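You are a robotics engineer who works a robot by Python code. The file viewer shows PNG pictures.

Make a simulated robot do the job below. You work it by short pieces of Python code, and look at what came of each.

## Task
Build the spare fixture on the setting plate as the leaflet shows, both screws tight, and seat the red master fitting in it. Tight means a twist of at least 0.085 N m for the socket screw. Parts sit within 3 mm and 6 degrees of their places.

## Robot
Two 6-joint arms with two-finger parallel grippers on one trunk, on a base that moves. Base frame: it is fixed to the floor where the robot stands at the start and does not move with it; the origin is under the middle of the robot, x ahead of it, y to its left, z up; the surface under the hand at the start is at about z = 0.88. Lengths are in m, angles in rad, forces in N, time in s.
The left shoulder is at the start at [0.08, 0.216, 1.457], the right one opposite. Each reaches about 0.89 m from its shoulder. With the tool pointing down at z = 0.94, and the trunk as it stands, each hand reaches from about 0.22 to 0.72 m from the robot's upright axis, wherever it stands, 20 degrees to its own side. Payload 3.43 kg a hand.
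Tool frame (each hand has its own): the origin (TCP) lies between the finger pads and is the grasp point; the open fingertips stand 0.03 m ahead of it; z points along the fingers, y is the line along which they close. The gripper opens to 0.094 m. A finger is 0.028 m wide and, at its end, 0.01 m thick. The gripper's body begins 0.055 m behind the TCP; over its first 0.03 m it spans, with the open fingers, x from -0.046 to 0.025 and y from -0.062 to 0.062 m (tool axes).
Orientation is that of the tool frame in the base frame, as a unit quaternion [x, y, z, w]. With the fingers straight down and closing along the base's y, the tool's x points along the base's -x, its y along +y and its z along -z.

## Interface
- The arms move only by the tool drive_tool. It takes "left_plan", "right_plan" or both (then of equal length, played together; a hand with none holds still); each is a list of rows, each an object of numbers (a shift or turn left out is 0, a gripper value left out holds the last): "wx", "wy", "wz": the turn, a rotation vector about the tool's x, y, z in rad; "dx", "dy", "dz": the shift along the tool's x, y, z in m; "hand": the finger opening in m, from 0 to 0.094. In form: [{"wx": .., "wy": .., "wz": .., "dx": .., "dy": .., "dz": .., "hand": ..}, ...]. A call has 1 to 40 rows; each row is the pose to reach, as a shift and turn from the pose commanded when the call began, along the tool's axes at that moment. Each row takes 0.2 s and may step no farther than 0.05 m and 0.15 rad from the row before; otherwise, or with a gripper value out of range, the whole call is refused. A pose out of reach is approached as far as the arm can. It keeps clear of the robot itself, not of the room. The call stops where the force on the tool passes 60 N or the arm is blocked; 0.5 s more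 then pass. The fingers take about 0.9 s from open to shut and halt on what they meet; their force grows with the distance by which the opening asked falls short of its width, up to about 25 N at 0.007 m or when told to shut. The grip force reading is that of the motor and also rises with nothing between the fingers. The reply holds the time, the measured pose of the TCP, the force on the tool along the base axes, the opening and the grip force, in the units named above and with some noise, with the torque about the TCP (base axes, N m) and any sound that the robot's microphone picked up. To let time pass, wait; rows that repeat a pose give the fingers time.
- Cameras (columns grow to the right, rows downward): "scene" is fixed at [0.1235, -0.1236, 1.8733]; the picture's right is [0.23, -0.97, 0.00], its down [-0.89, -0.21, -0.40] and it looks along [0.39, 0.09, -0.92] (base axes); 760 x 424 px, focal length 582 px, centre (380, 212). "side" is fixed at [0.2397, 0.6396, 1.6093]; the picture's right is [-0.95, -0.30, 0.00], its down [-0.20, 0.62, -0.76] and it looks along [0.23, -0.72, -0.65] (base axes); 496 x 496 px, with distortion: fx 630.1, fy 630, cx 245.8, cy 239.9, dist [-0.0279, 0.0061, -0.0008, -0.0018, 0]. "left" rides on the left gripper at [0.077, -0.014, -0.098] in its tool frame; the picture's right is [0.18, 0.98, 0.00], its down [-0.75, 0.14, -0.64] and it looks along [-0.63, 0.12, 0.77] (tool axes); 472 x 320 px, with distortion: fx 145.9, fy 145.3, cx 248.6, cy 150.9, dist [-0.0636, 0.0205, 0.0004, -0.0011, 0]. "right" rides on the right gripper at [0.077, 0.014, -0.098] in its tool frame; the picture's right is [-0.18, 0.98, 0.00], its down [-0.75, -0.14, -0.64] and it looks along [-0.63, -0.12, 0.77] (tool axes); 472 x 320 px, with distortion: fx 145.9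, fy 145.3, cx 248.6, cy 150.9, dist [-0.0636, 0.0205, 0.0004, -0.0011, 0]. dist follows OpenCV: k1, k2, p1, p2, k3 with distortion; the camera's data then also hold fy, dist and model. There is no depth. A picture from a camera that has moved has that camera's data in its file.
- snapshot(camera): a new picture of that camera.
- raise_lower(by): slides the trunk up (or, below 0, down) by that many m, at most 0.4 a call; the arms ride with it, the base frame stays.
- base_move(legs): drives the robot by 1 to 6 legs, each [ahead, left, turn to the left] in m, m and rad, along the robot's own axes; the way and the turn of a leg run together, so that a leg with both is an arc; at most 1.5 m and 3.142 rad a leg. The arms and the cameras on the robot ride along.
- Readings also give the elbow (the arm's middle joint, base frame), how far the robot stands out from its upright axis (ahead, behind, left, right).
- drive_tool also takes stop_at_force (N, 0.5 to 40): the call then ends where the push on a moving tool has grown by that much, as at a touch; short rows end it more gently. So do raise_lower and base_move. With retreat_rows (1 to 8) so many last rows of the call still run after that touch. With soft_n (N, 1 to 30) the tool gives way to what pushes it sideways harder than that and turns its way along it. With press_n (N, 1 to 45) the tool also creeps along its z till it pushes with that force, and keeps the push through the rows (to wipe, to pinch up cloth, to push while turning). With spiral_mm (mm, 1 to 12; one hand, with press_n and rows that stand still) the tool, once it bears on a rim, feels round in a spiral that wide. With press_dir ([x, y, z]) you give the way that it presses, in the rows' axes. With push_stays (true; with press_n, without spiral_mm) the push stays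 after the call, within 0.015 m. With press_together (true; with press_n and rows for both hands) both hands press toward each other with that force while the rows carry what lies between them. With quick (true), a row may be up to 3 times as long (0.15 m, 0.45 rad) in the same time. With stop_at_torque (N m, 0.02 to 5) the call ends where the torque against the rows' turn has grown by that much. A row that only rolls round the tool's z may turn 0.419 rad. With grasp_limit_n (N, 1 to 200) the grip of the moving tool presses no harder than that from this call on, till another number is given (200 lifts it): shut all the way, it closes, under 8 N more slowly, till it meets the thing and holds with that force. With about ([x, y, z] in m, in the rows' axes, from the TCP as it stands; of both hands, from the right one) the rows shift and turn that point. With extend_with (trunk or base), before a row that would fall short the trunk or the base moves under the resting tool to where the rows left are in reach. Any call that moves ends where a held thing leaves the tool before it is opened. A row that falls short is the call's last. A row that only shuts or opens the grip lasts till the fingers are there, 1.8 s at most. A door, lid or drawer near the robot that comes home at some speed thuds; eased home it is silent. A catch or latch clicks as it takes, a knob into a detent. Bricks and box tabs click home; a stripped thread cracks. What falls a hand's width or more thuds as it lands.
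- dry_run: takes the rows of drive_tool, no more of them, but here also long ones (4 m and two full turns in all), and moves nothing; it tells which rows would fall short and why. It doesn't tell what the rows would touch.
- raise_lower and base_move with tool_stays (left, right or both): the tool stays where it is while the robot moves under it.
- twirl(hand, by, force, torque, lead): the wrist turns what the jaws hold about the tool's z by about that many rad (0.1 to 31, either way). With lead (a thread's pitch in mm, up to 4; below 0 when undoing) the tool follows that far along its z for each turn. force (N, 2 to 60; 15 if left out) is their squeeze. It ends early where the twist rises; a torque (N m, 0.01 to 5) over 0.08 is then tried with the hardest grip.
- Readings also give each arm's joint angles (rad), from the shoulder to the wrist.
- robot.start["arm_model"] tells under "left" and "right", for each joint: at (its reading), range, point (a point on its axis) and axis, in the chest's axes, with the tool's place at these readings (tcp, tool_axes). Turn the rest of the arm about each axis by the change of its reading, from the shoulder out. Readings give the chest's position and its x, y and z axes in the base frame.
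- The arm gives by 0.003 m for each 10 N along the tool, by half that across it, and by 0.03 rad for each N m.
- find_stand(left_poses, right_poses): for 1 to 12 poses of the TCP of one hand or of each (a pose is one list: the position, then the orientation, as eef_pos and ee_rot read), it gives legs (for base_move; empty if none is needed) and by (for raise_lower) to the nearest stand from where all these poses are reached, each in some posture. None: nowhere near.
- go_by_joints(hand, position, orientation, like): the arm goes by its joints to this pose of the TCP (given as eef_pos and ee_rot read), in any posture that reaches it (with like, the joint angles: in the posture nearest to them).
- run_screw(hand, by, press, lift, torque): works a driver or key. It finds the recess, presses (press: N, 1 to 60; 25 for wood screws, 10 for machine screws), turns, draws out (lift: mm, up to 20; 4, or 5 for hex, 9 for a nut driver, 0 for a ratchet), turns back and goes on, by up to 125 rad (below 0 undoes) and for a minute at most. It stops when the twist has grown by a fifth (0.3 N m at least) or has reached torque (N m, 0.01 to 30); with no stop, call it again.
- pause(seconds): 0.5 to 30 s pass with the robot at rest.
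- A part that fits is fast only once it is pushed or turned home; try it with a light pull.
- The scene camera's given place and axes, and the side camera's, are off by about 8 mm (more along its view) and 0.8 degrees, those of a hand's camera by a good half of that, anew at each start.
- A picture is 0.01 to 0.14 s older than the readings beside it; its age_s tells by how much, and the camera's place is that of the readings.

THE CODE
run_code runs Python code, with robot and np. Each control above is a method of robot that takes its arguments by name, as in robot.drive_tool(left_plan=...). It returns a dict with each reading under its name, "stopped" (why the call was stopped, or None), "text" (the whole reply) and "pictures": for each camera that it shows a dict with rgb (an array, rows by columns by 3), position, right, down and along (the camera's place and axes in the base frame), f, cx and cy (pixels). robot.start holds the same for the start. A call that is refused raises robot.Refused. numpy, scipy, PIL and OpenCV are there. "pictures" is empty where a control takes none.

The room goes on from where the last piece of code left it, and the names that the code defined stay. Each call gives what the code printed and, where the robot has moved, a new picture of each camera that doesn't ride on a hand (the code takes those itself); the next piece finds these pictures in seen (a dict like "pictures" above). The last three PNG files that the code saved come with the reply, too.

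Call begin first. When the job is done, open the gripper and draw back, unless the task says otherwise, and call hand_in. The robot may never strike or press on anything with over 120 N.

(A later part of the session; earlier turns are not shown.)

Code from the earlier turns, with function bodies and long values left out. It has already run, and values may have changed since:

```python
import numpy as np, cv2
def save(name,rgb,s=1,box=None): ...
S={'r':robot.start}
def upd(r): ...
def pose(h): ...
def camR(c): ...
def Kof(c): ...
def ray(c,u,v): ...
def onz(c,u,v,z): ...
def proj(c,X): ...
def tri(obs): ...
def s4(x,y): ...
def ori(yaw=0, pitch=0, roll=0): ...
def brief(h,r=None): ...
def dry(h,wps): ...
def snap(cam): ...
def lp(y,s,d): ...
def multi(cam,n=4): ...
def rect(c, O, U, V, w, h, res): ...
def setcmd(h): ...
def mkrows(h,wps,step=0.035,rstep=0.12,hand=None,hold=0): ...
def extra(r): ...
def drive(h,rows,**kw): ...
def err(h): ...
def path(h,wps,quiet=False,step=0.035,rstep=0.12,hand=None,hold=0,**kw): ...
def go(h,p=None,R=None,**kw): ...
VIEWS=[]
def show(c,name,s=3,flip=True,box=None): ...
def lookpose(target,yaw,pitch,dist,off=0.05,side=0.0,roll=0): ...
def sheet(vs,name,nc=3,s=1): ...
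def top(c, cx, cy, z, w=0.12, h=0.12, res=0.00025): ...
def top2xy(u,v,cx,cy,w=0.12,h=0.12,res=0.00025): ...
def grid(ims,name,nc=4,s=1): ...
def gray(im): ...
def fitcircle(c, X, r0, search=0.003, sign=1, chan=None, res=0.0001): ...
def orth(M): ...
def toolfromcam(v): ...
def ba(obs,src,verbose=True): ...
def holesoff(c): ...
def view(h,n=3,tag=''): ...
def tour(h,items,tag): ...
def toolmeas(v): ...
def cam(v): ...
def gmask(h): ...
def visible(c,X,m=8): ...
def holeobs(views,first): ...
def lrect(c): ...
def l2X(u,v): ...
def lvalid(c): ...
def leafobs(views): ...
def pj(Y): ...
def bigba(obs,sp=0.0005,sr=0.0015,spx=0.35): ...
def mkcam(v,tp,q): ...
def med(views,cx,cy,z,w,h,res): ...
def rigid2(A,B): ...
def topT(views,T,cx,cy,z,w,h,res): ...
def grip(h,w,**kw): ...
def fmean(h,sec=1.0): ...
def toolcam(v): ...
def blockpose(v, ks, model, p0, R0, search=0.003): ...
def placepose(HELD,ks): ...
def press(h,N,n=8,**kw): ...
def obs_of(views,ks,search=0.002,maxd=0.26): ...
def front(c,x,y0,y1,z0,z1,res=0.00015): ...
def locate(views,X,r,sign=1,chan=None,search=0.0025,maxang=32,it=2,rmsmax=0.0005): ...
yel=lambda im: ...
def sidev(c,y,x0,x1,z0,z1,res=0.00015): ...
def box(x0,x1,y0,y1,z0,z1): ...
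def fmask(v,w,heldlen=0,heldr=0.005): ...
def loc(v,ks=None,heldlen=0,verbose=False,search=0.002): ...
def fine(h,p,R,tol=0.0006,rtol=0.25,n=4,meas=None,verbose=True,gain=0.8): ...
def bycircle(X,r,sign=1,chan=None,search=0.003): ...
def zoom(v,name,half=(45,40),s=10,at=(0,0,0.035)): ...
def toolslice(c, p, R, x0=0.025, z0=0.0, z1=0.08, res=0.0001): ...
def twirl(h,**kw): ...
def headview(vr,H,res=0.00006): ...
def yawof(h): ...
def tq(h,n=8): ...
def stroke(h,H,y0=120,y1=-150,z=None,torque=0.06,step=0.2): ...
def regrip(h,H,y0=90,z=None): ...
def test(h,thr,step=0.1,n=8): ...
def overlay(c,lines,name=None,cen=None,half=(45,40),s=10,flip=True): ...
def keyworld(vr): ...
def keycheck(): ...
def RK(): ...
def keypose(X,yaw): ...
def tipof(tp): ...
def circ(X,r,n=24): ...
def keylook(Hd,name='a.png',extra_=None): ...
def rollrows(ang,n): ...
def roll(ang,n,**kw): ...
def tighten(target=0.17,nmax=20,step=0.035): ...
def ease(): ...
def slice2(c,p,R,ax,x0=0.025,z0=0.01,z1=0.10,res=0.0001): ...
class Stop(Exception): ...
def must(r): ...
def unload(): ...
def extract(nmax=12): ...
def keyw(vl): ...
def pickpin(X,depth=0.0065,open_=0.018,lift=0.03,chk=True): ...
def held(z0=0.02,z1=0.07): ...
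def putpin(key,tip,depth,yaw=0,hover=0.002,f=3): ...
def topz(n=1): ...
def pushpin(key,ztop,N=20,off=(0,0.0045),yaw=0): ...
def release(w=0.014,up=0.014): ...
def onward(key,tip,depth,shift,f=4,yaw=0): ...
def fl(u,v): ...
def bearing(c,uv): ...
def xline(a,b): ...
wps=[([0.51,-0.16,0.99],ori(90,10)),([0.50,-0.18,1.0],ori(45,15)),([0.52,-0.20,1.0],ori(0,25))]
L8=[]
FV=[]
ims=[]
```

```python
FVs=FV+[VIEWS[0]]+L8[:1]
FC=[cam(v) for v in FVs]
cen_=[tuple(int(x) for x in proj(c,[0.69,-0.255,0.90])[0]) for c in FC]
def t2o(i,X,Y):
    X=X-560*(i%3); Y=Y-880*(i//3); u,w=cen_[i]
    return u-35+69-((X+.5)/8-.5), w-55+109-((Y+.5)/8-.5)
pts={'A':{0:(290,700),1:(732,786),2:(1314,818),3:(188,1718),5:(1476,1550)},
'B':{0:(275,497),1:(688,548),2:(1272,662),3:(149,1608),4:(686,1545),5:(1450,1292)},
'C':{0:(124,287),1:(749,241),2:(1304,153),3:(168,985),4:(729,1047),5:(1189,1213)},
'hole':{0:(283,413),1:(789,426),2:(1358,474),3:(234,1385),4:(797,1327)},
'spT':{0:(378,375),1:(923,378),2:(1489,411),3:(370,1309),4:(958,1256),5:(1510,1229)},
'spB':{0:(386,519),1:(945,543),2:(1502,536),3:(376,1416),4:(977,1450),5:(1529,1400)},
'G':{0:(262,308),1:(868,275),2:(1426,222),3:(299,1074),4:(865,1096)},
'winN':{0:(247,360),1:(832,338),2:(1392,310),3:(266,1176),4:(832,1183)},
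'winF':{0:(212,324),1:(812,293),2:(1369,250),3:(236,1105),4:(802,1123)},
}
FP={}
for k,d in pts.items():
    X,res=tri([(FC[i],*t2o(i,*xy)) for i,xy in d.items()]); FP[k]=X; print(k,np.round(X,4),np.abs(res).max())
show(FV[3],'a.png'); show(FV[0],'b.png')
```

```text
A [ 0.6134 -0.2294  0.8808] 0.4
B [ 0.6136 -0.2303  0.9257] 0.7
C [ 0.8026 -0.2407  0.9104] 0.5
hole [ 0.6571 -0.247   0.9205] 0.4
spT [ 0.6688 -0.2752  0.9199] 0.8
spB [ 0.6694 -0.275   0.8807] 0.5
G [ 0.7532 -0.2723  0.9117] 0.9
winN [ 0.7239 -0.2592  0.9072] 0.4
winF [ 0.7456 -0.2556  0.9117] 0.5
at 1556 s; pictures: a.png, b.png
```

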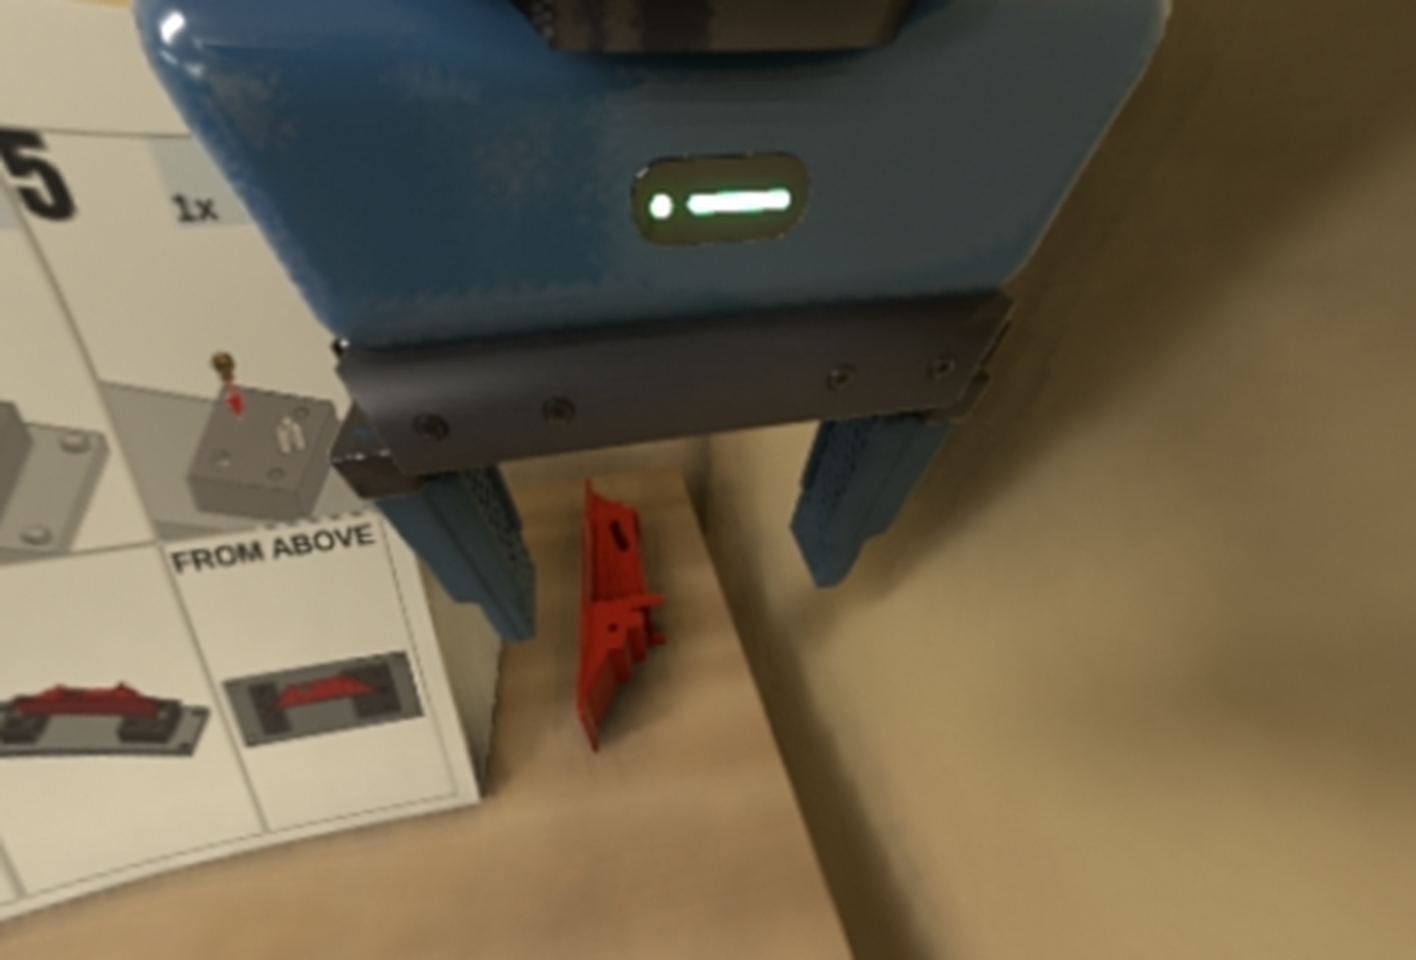

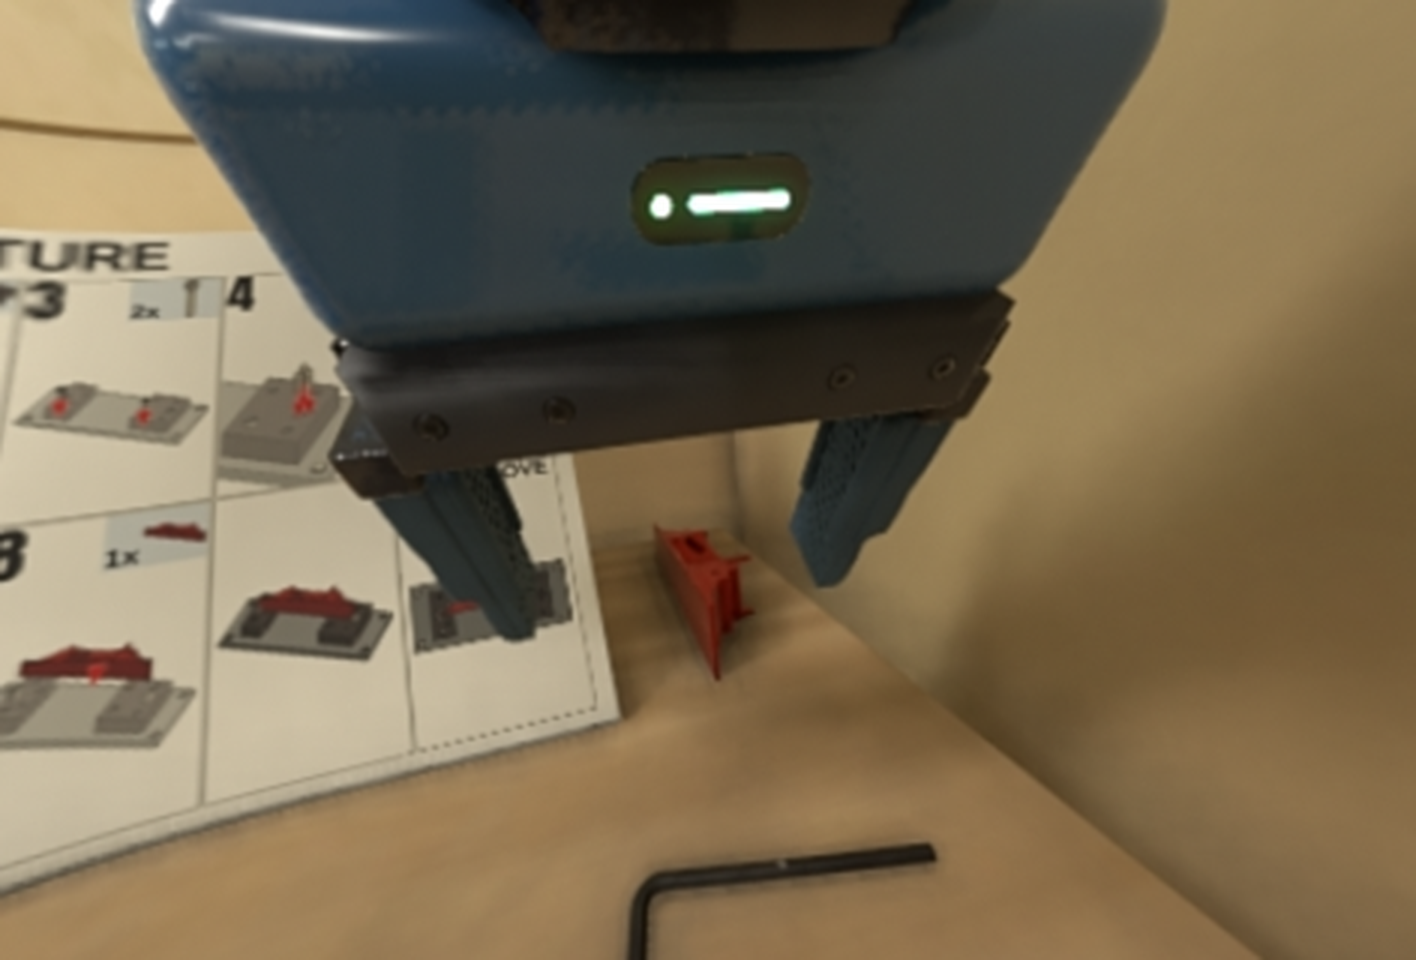

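```python
c3,c0=FC[3],FC[0]
print('corner',tri([(c3,*fl(481,800)),(c0,*fl(621,718))]))
def plane(c,p,q):
    n=np.cross(ray(c,*fl(*p)),ray(c,*fl(*q))); n/=np.linalg.norm(n); return n,n@np.array(c['position'])
n1,d1=plane(c3,(481,800),(388,510)); n2,d2=plane(c0,(621,718),(572,455))
dr=np.cross(n1,n2); dr/=np.linalg.norm(dr)
for z in (0.885,0.95,1.0,1.05,1.1,1.14):
    print(z,np.round(np.linalg.solve([n1,n2,[0,0,1]],[d1,d2,z]),4))
n1,d1=plane(c3,(708,440),(706,520)); n2,d2=plane(c0,(733,437),(739,535))
for z in (0.85,0.9): print('wall corner',np.round(np.linalg.solve([n1,n2,[0,0,1]],[d1,d2,z]),4))
sc=multi('scene',4)
save('sc.png',sc['rgb'],6,box=(440,30,620,230))
ims=[top(c,0.71,-0.25,z,w=0.1,h=0.24,res=0.0003) for c,z in [(FC[3],0.92),(FC[3],0.912),(FC[2],0.912),(FC[3],0.881)]]
grid(ims,'tp.png',nc=4)
```

```text
corner (array([ 0.6014, -0.1765,  0.8832]), [array([-0.6, -0.2]), array([0.6, 0.2])])
0.885 [ 0.5993 -0.1772  0.885 ]
0.95 [ 0.6299 -0.1771  0.95  ]
1.0 [ 0.6534 -0.177   1.    ]
1.05 [ 0.677 -0.177  1.05 ]
1.1 [ 0.7005 -0.1769  1.1   ]
1.14 [ 0.7193 -0.1768  1.14  ]
wall corner [ 0.9153 -0.3656  0.85  ]
wall corner [ 0.9111 -0.3647  0.9   ]
at 1556 s; pictures: sc.png, tp.png
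```

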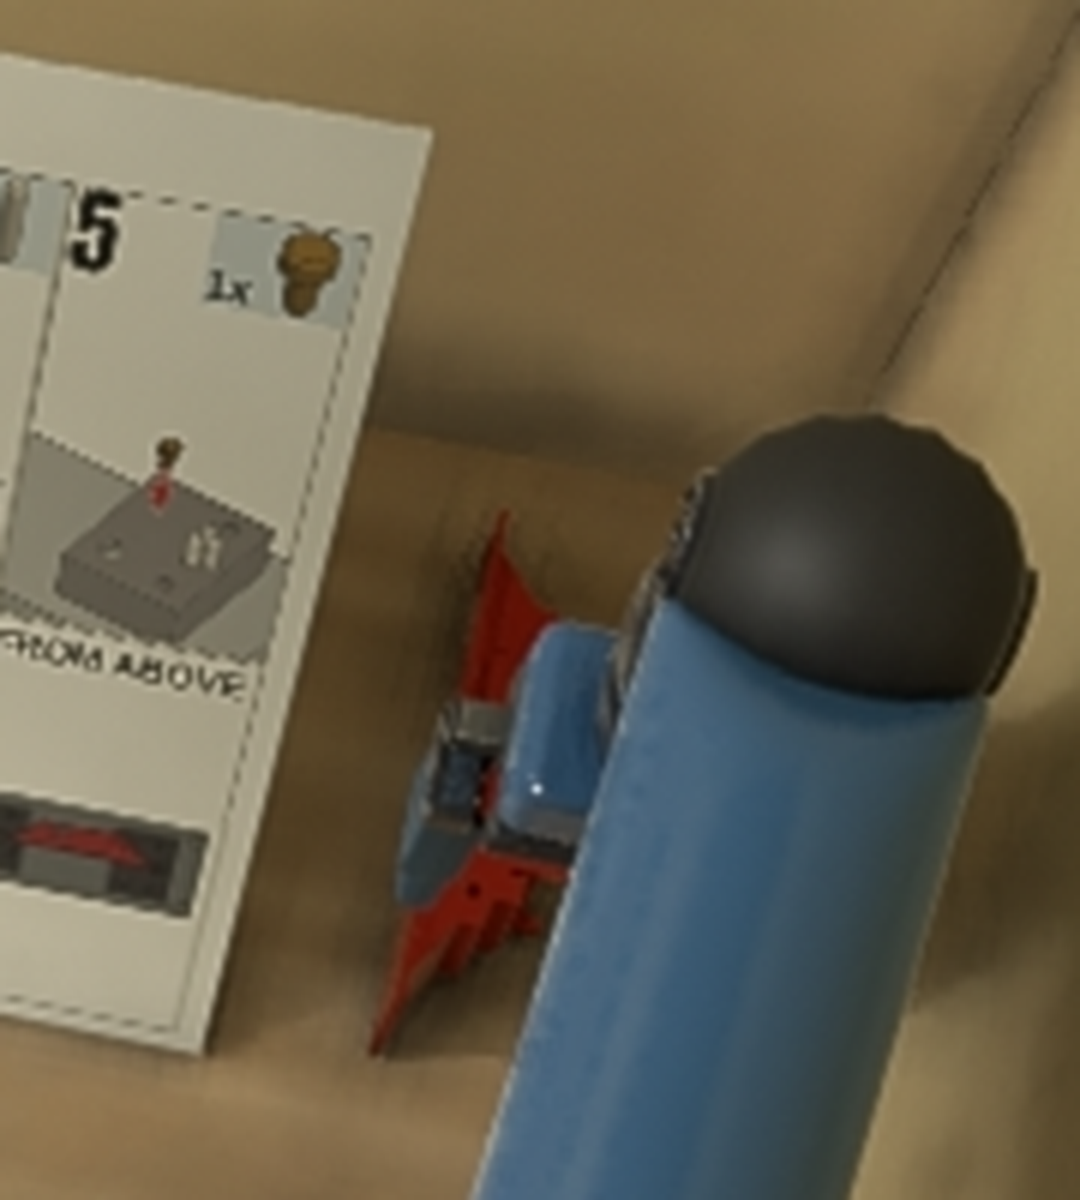

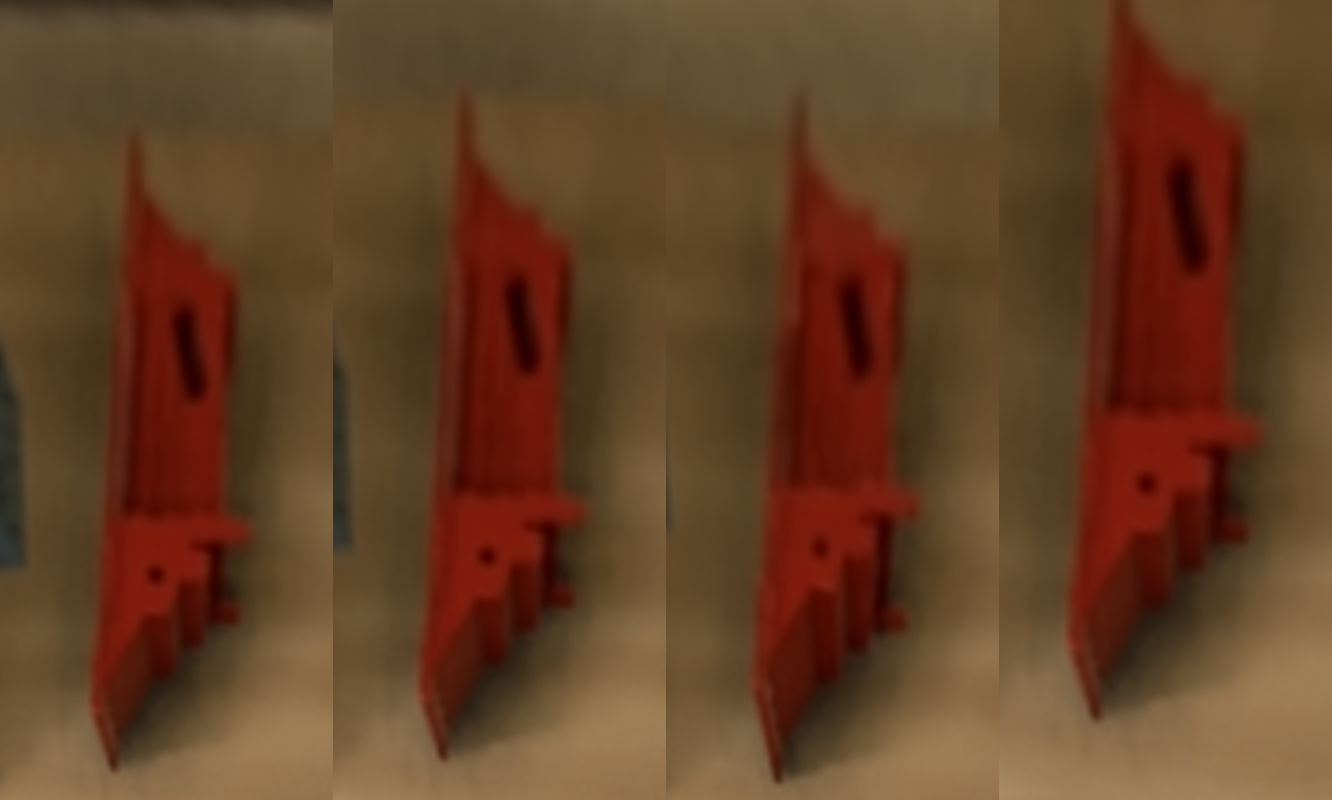

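```python
FV2=[]
for p,R in [([0.66,-0.275,0.985],ori(0,5)),([0.70,-0.275,0.968],ori(10,3)),([0.70,-0.258,0.965],ori(-3,0))]:
    t=dry('right',[(p,R)])
    print(t)
    if 'every row' in t:
        must(go('right',p,R,stop_at_force=4)); FV2.append(view('right',4,'fit3'))
ims=[]
for v in FV2:
    c=cam(v); u,w=proj(c,[0.69,-0.255,0.90])[0]; u=int(u); w=int(w); print(u,w,c['position'])
    crop=v['rgb'][max(0,w-85):max(0,w-85)+170,u-40:u+40][::-1,::-1]
    g=(np.clip(crop/255.*1.5,0,1)**0.8*255).astype(np.uint8)
    ims.append(cv2.resize(g,None,fx=7,fy=7,interpolation=cv2.INTER_CUBIC))
grid(ims,'fz.png',nc=3)
```

```text
every row is in reach
t=1558.1 right p=[ 0.6587 -0.2775  0.9846] z=[ 0.0859  0.0018 -0.9963] yaw=-0.2 F=[-0.5, -0.2, -0.7] T=[0.05, 0.01, -0.02] w=0.0938 gf=0.0 stop=None
     err mm/deg [-1.3 -2.5 -0.4] [ 0.12  0.07 -0.22]
right hand would fall short: row 1 (row 1: the arm is stretched; short by 0.009 m and 0.035 rad; the last pose is in reach with the trunk moved by -0.05 m; with extend_with the robot looks for a place from which the rows are in reach)
right hand would fall short: row 1 (row 1: the arm is stretched; short by 0.017 m and 0.035 rad; the last pose is in reach with the trunk moved by -0.05 m; with extend_with the robot looks for a place from which the rows are in reach)
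265 118 [ 0.5729 -0.2618  1.0814]
at 1559 s; pictures: scene, side, fz.png
```

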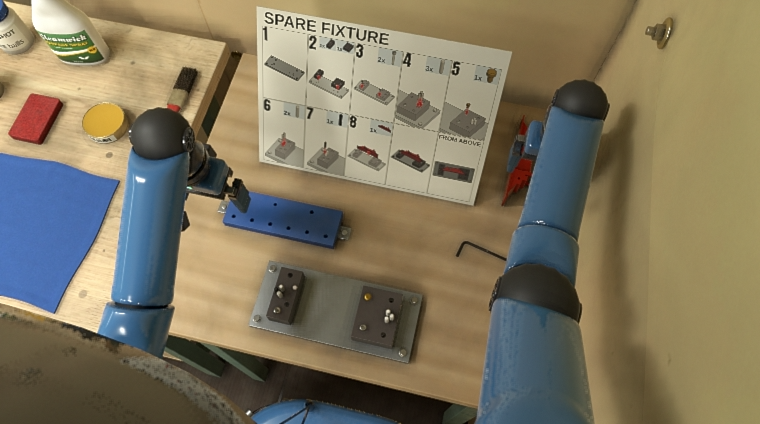

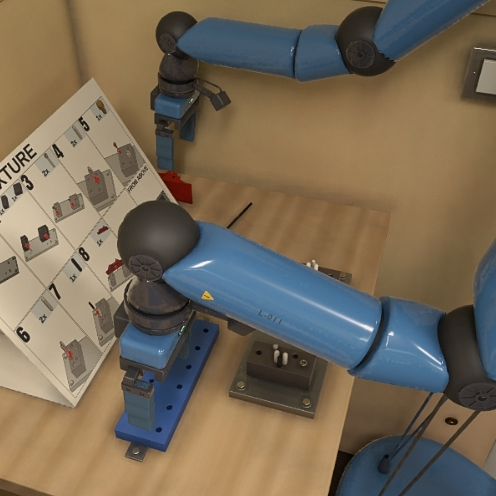

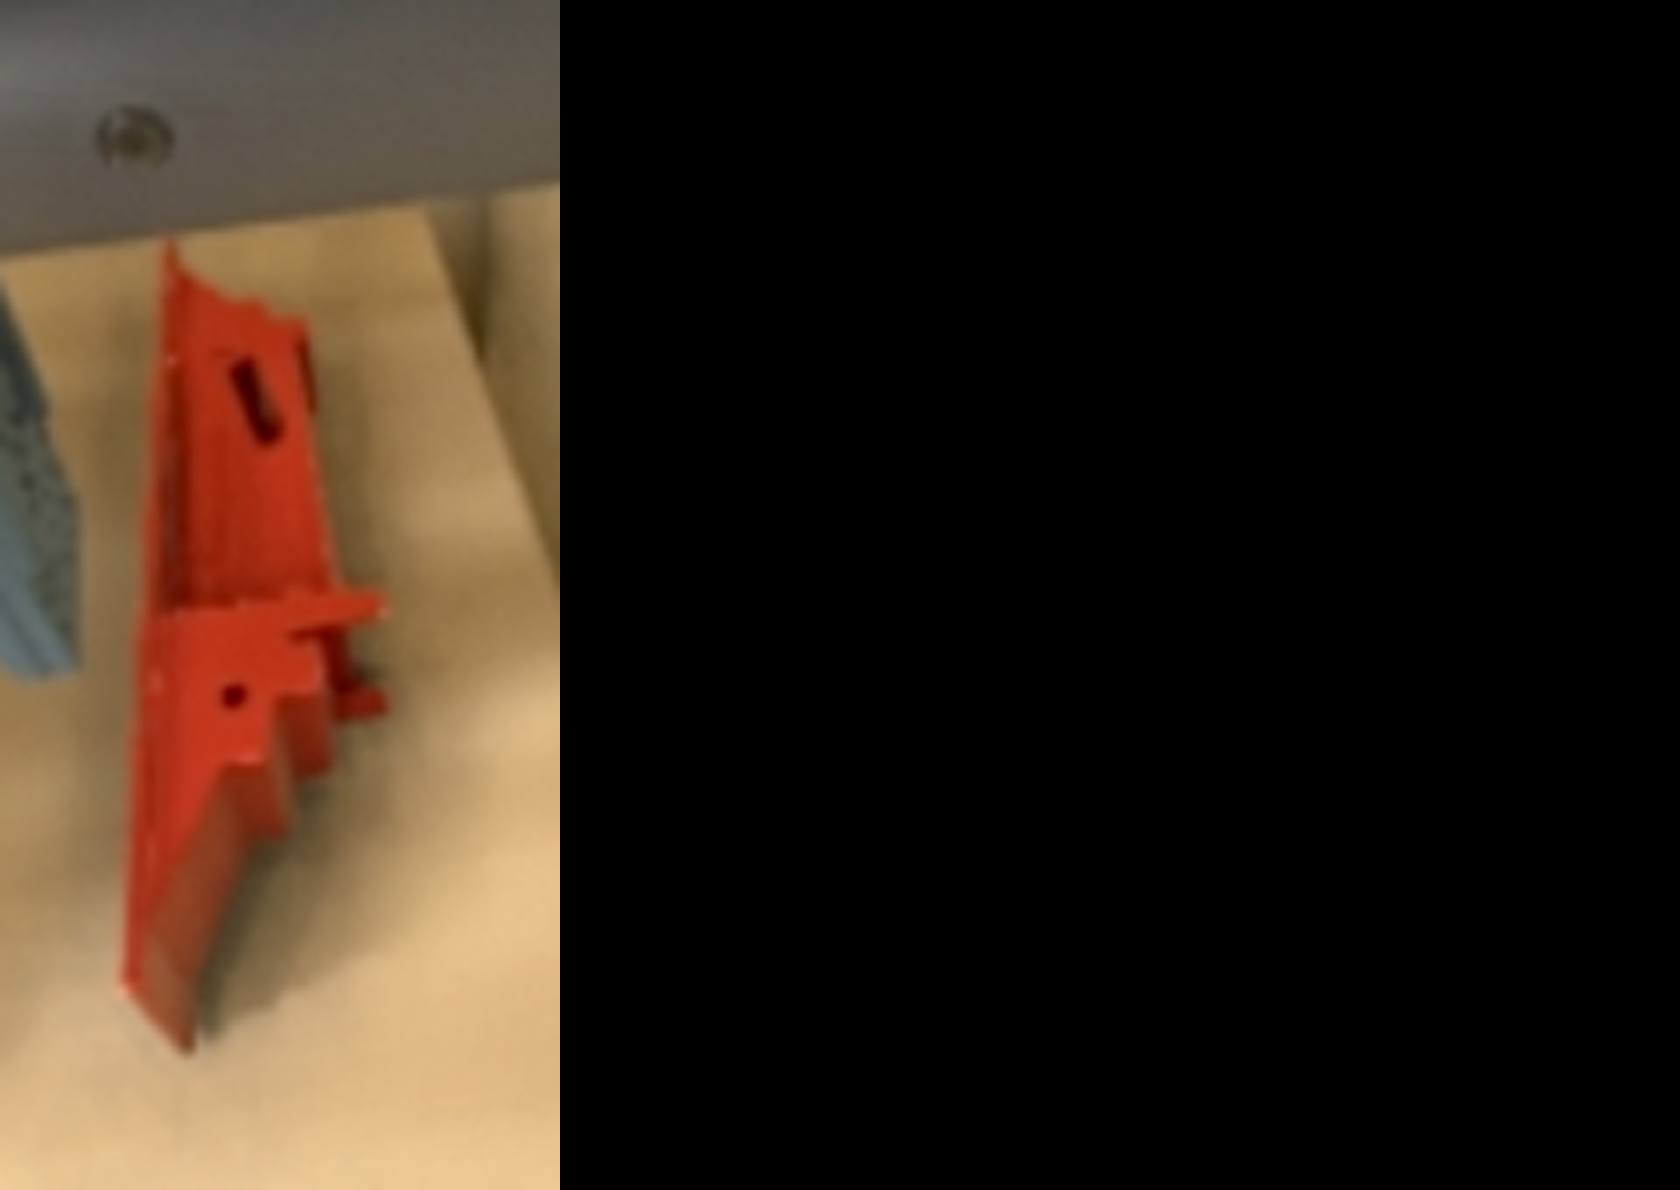

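```python
for p,R in [([0.70,-0.275,0.968],ori(12,12)),([0.70,-0.256,0.965],ori(-3,12))]:
    t=dry('right',[(p,R)])
    print(t)
    if 'every row' in t:
        must(go('right',p,R,stop_at_force=4)); FV2.append(view('right',4,'fit3'))
ims=[]
for v in FV2:
    c=cam(v); u,w=proj(c,[0.69,-0.255,0.90])[0]; u=int(u); w=int(w); print(u,w,c['position'])
    crop=v['rgb'][max(0,w-85):max(0,w-85)+170,u-40:u+40][::-1,::-1]
    g=(np.clip(crop/255.*1.5,0,1)**0.8*255).astype(np.uint8)
    ims.append(cv2.resize(g,None,fx=7,fy=7,interpolation=cv2.INTER_CUBIC))
grid(ims,'fz.png',nc=3)
grip('right',0.0); grip('right',0.094)
```

```text
every row is in reach
t=1560.8 right p=[ 0.6986 -0.2771  0.9676] z=[ 0.2051  0.0471 -0.9776] yaw=11.7 F=[1.1, -0.9, -0.3] T=[-0.03, 0.0, -0.02] w=0.0938 gf=0.0 stop=None
     err mm/deg [-1.4 -2.1 -0.4] [ 0.27 -0.09 -0.2 ]
every row is in reach
t=1562.5 right p=[ 0.6975 -0.2583  0.9657] z=[ 0.2068 -0.0078 -0.9784] yaw=-3.3 F=[-0.6, 0.0, -0.6] T=[0.01, -0.02, 0.0] w=0.0938 gf=0.0 stop=None
     err mm/deg [-2.5 -2.3  0.7] [ 0.22  0.05 -0.2 ]
265 118 [ 0.5729 -0.2618  1.0814]
263 94 [ 0.6013 -0.2819  1.0527]
246 96 [ 0.6021 -0.2384  1.05  ]
t=1564.5 right p=[ 0.6981 -0.258   0.9653] z=[ 0.2068 -0.0062 -0.9784] yaw=-3.5 F=[0.6, -0.3, -0.4] T=[-0.01, -0.03, 0.0] w=0.0003 gf=19.0 stop=None
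t=1565.8 right p=[ 0.6976 -0.2582  0.965 ] z=[ 0.2126 -0.0084 -0.9771] yaw=-3.5 F=[0.1, 0.3, 0.3] T=[0.02, 0.04, 0.01] w=0.0939 gf=0.1 stop=None
at 1566 s; pictures: scene, side, fz.png
```

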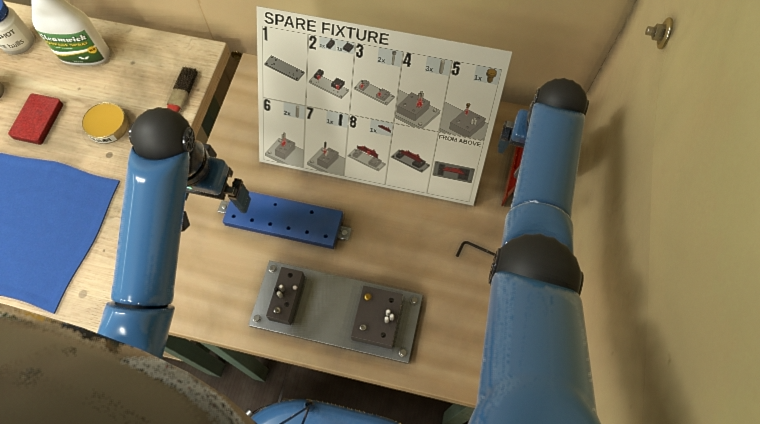

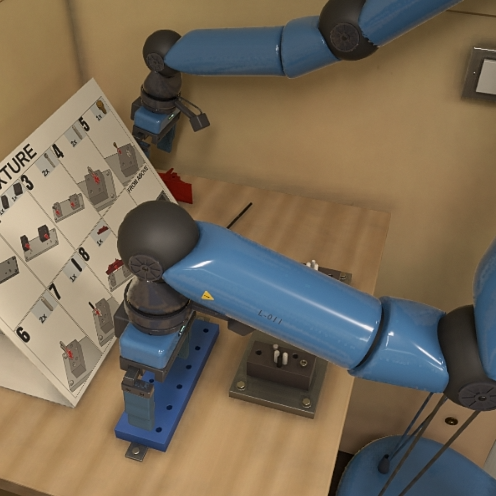

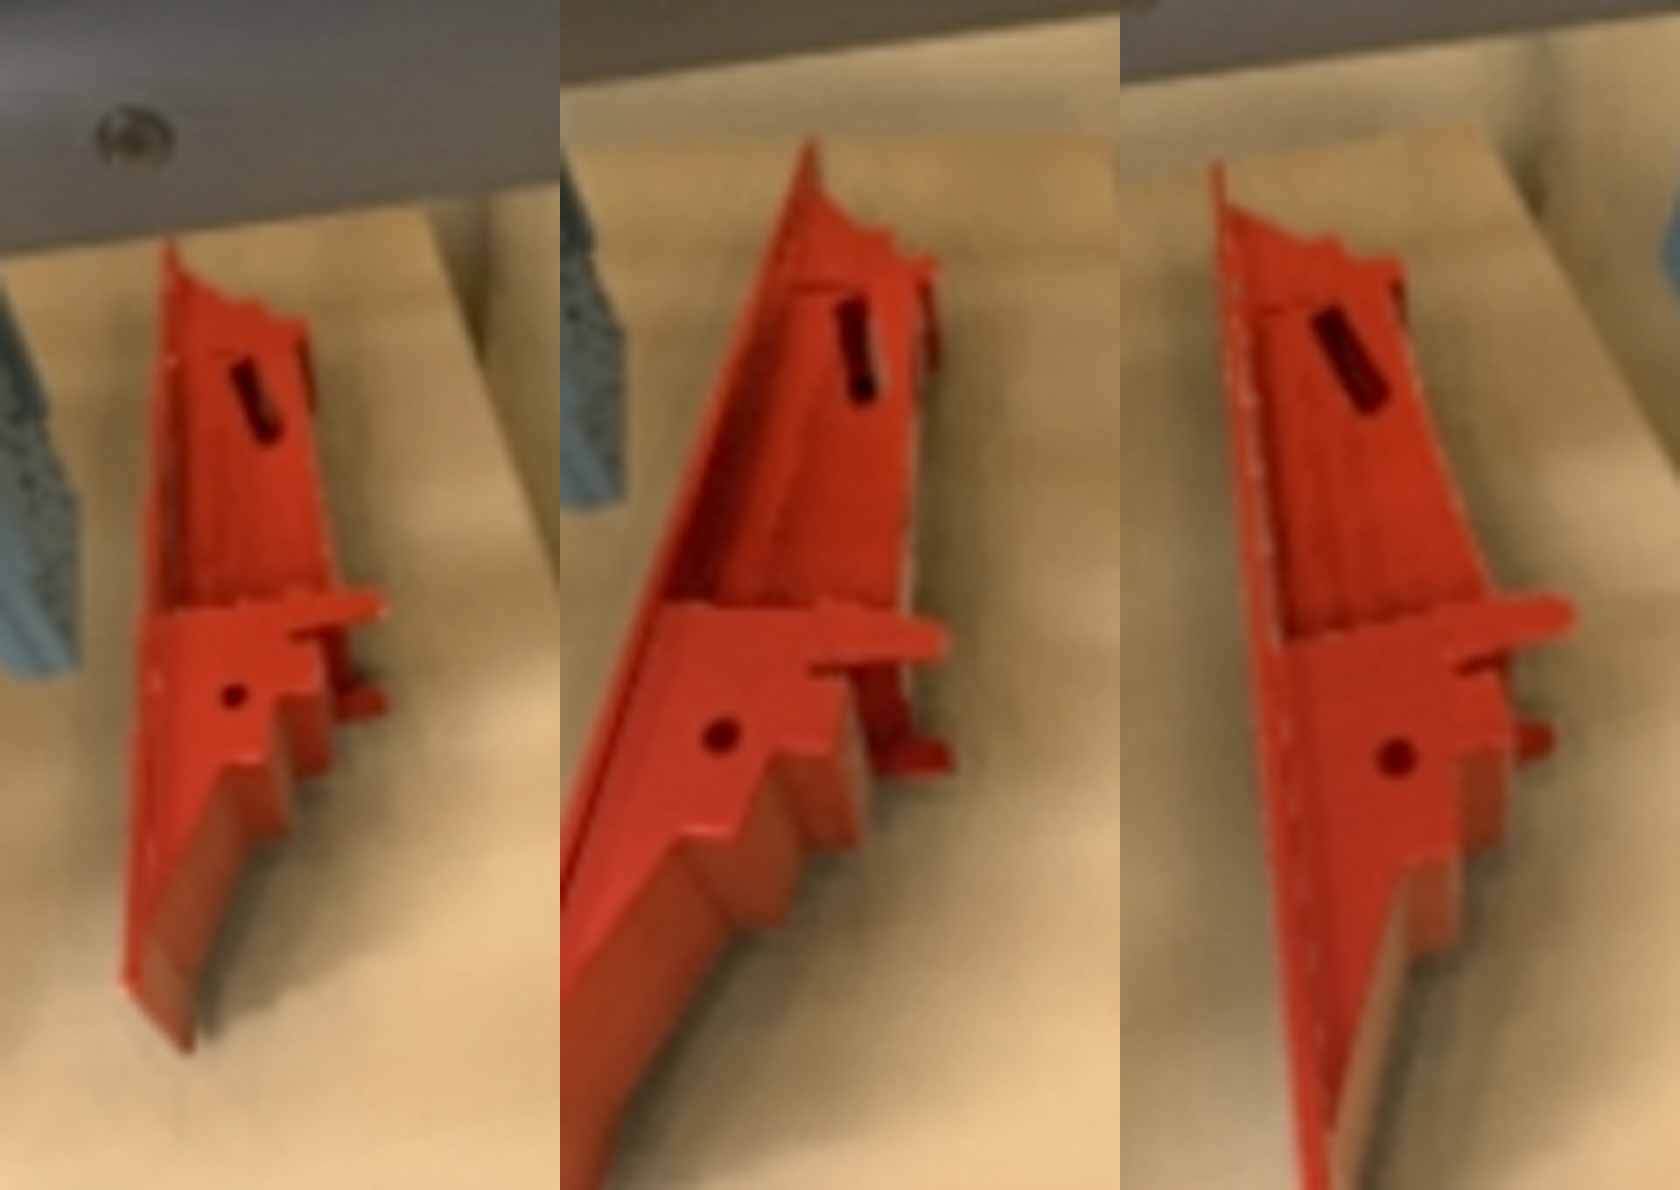

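```python
GC=[cam(v) for v in FV2]
gcen=[tuple(int(x) for x in proj(c,[0.69,-0.255,0.90])[0]) for c in GC]
def g2o(i,X,Y):
    X=X-560*i; u,w=gcen[i]
    return u-40+79-((X+.5)/7-.5), max(0,w-85)+169-((Y+.5)/7-.5)
def gl(i,p,q):
    c=GC[i]; n=np.cross(ray(c,*g2o(i,*p)),ray(c,*g2o(i,*q))); n/=np.linalg.norm(n); return n,n@np.array(c['position'])
for k,(a,b) in {'shelf edge':(((921,300),(903,590)),((1396,300),(1488,585))),
  'web outer top':(((760,275),(655,600)),((1222,300),(1252,640))),
  'web inner top':(((772,290),(668,600)),((1243,300),(1278,640))),
  'junction':(((790,320),(712,600)),((1262,330),(1292,635)))}.items():
    n1,d1=gl(1,*a); n2,d2=gl(2,*b)
    print(k,[np.round(np.linalg.solve([n1,n2,[1,0,0]],[d1,d2,x]),4) for x in (0.68,0.71,0.74)])
for k,d in {'C':{0:(169,236),1:(811,137),2:(1217,161)},'hole':{0:(234,696),1:(721,735),2:(1398,758)},'winN':{0:(270,440),1:(863,402),2:(1378,407)},'winF':{0:(241,362),1:(849,299),2:(1324,311)},
   'recessN':{0:(175,612),1:(672,602),2:(1290,643)},'spT':{0:(388,605),1:(949,640),2:(1577,614)},'spB':{0:(387,703),1:(955,760),2:(1555,738)},'G':{0:(306,321),1:(937,259),2:(1400,259)},
   'step1':{0:(264,763),1:(736,835),2:(1450,855)},'step2':{0:(320,690),1:(833,752),2:(1507,748)},'step2b':{0:(330,772),1:(859,848),2:(1503,845)},'step1b':{0:(287,838),1:(786,930),2:(1453,950)}}.items():
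    X,res=tri([(GC[i],*g2o(i,*xy)) for i,xy in d.items()]); print(k,np.round(X,4),np.abs(res).max())
ims=[top(c,0.70,-0.25,z,w=0.07,h=0.22,res=0.00025) for c,z in [(GC[0],0.918),(GC[1],0.918),(GC[2],0.918),(GC[1],0.905),(GC[2],0.905)]]
grid([(np.clip(i/255.*1.5,0,1)**0.8*255).astype(np.uint8) for i in ims],'tp.png',nc=5,s=1.3)
```

```text
shelf edge [array([ 0.68  , -0.2677,  0.9087]), array([ 0.71  , -0.2683,  0.911 ]), array([ 0.74  , -0.2688,  0.9133])]
web outer top [array([ 0.68  , -0.232 ,  0.9162]), array([ 0.71  , -0.2338,  0.9155]), array([ 0.74  , -0.2355,  0.9148])]
web inner top [array([ 0.68  , -0.2359,  0.9209]), array([ 0.71  , -0.2378,  0.9189]), array([ 0.74  , -0.2396,  0.9169])]
junction [array([ 0.68  , -0.2372,  0.9063]), array([ 0.71  , -0.2397,  0.9075]), array([ 0.74  , -0.2422,  0.9088])]
C [ 0.7972 -0.2406  0.9144] 0.8
hole [ 0.6556 -0.2473  0.9232] 1.3
winN [ 0.7184 -0.2594  0.9131] 0.7
winF [ 0.7436 -0.255   0.9138] 0.5
recessN [ 0.6734 -0.2377  0.9237] 1.3
spT [ 0.6689 -0.2757  0.9212] 1.3
spB [ 0.6685 -0.2748  0.8838] 1.0
G [ 0.7513 -0.2719  0.9166] 0.6
step1 [ 0.6447 -0.2506  0.9204] 1.6
step2 [ 0.6549 -0.2611  0.9202] 1.8
step2b [ 0.6541 -0.2611  0.8889] 1.2
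step1b [ 0.6447 -0.251   0.8846] 1.7
at 1566 s; pictures: tp.png
```

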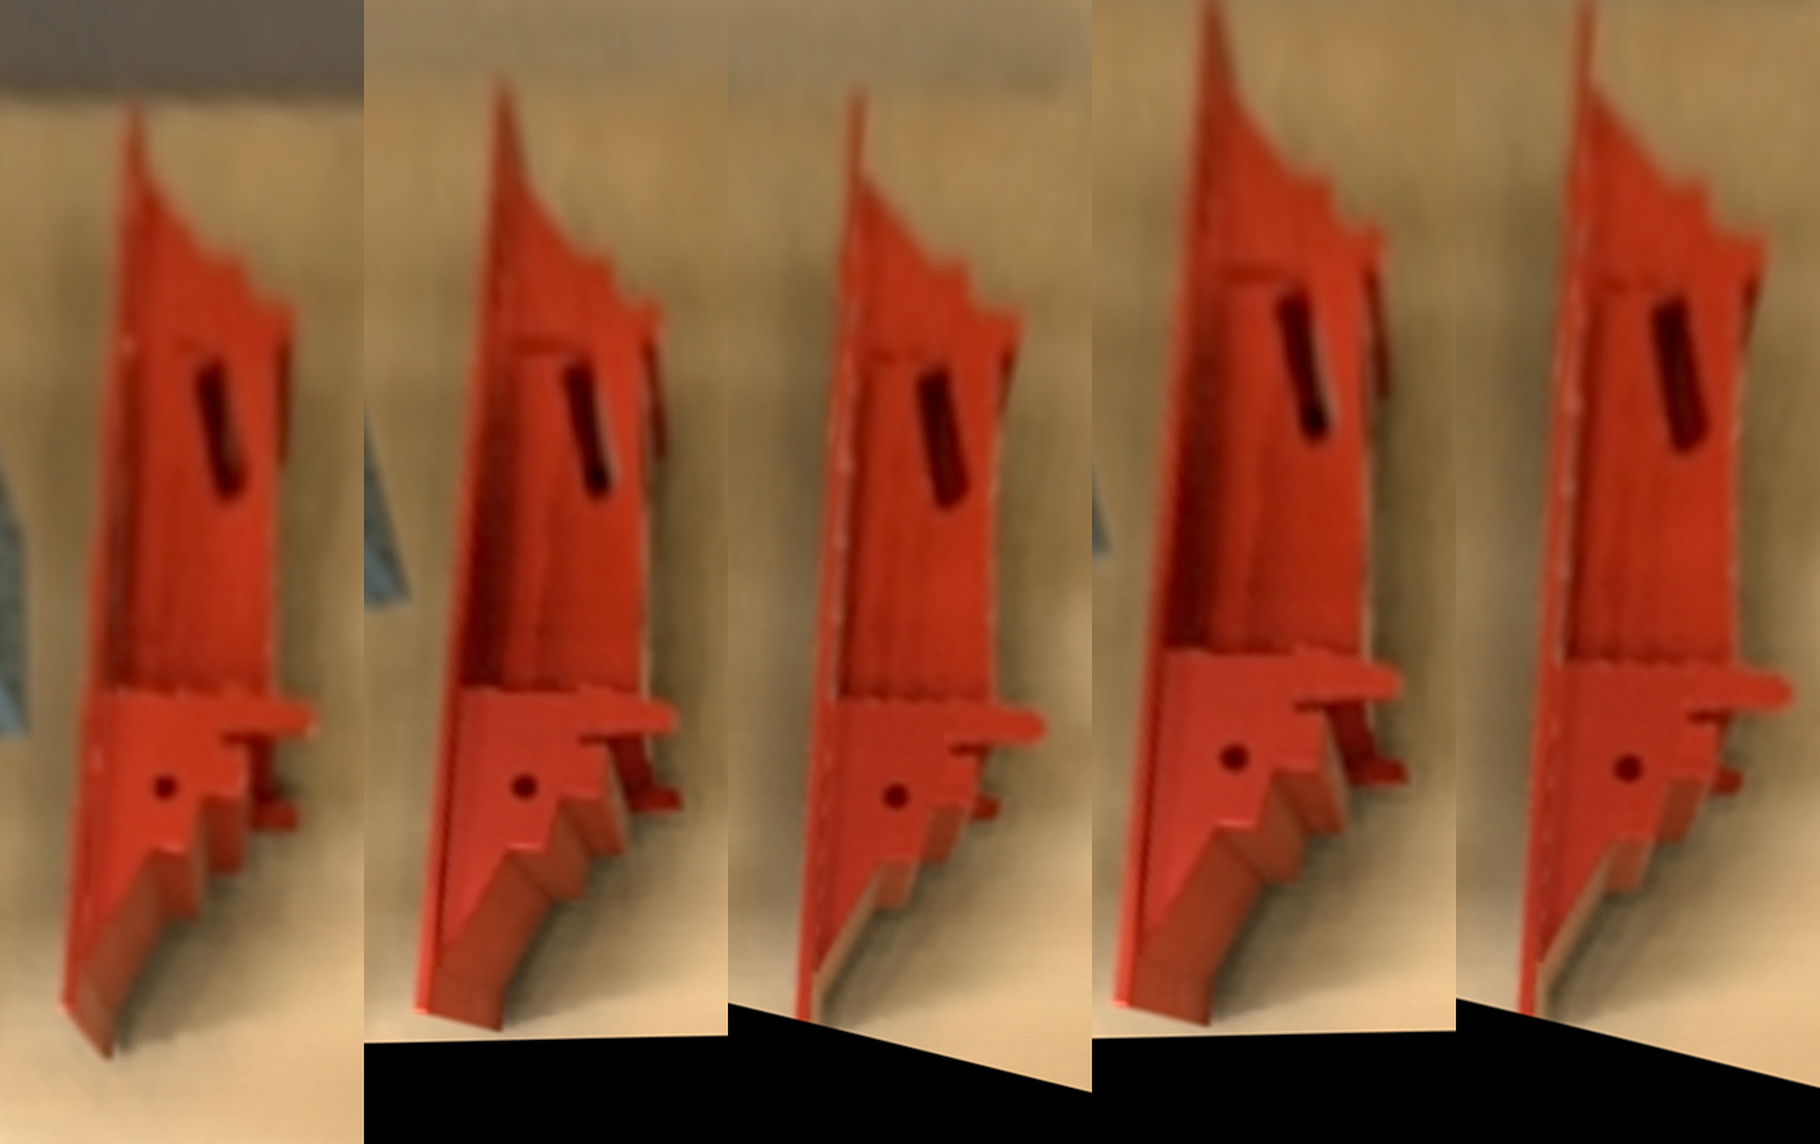

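```python
tc=toolcam(FV[3])
def onx(c,u,v,x):
    w=ray(c,u,v); p=np.array(c['position']); return p+w*(x-p[0])/w[0]
for k,p in {'rail LL':(400,478),'rail UL':(337,372),'rail UR':(1014,298),'rail LR':(960,408),'blue L':(300,290),'blue L2':(150,60),'blue R':(1030,255),'blue R2':(1155,50),'carr L':(331,455),'carr R':(990,378)}.items():
    print(k,[np.round(onx(tc,*fl(*p),x),4) for x in (0.02,0.025)])
sd=multi('side',4); save('sd.png',sd['rgb'],5,box=(60,0,260,230))
show(FV2[1],'a.png'); show(FV2[2],'b.png')
```

```text
rail LL [array([ 0.02  ,  0.0502, -0.0524]), array([ 0.025 ,  0.0471, -0.057 ])]
rail UL [array([ 0.02  ,  0.0492, -0.0726]), array([ 0.025 ,  0.0462, -0.0753])]
rail UR [array([ 0.02  , -0.0506, -0.0735]), array([ 0.025 , -0.0447, -0.0762])]
rail LR [array([ 0.02  , -0.0532, -0.0516]), array([ 0.025 , -0.0471, -0.0562])]
blue L [array([ 0.02  ,  0.0475, -0.0831]), array([ 0.025 ,  0.0446, -0.0849])]
blue L2 [array([ 0.02  ,  0.0471, -0.1005]), array([ 0.025 ,  0.0442, -0.1008])]
blue R [array([ 0.02  , -0.0489, -0.08  ]), array([ 0.025 , -0.0432, -0.0821])]
blue R2 [array([ 0.02  , -0.0487, -0.0998]), array([ 0.025 , -0.043 , -0.1001])]
carr L [array([ 0.02  ,  0.0576, -0.0591]), array([ 0.025 ,  0.0538, -0.0631])]
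carr R [array([ 0.02  , -0.0559, -0.0581]), array([ 0.025 , -0.0495, -0.0622])]
at 1566 s; pictures: sd.png, a.png, b.png
```

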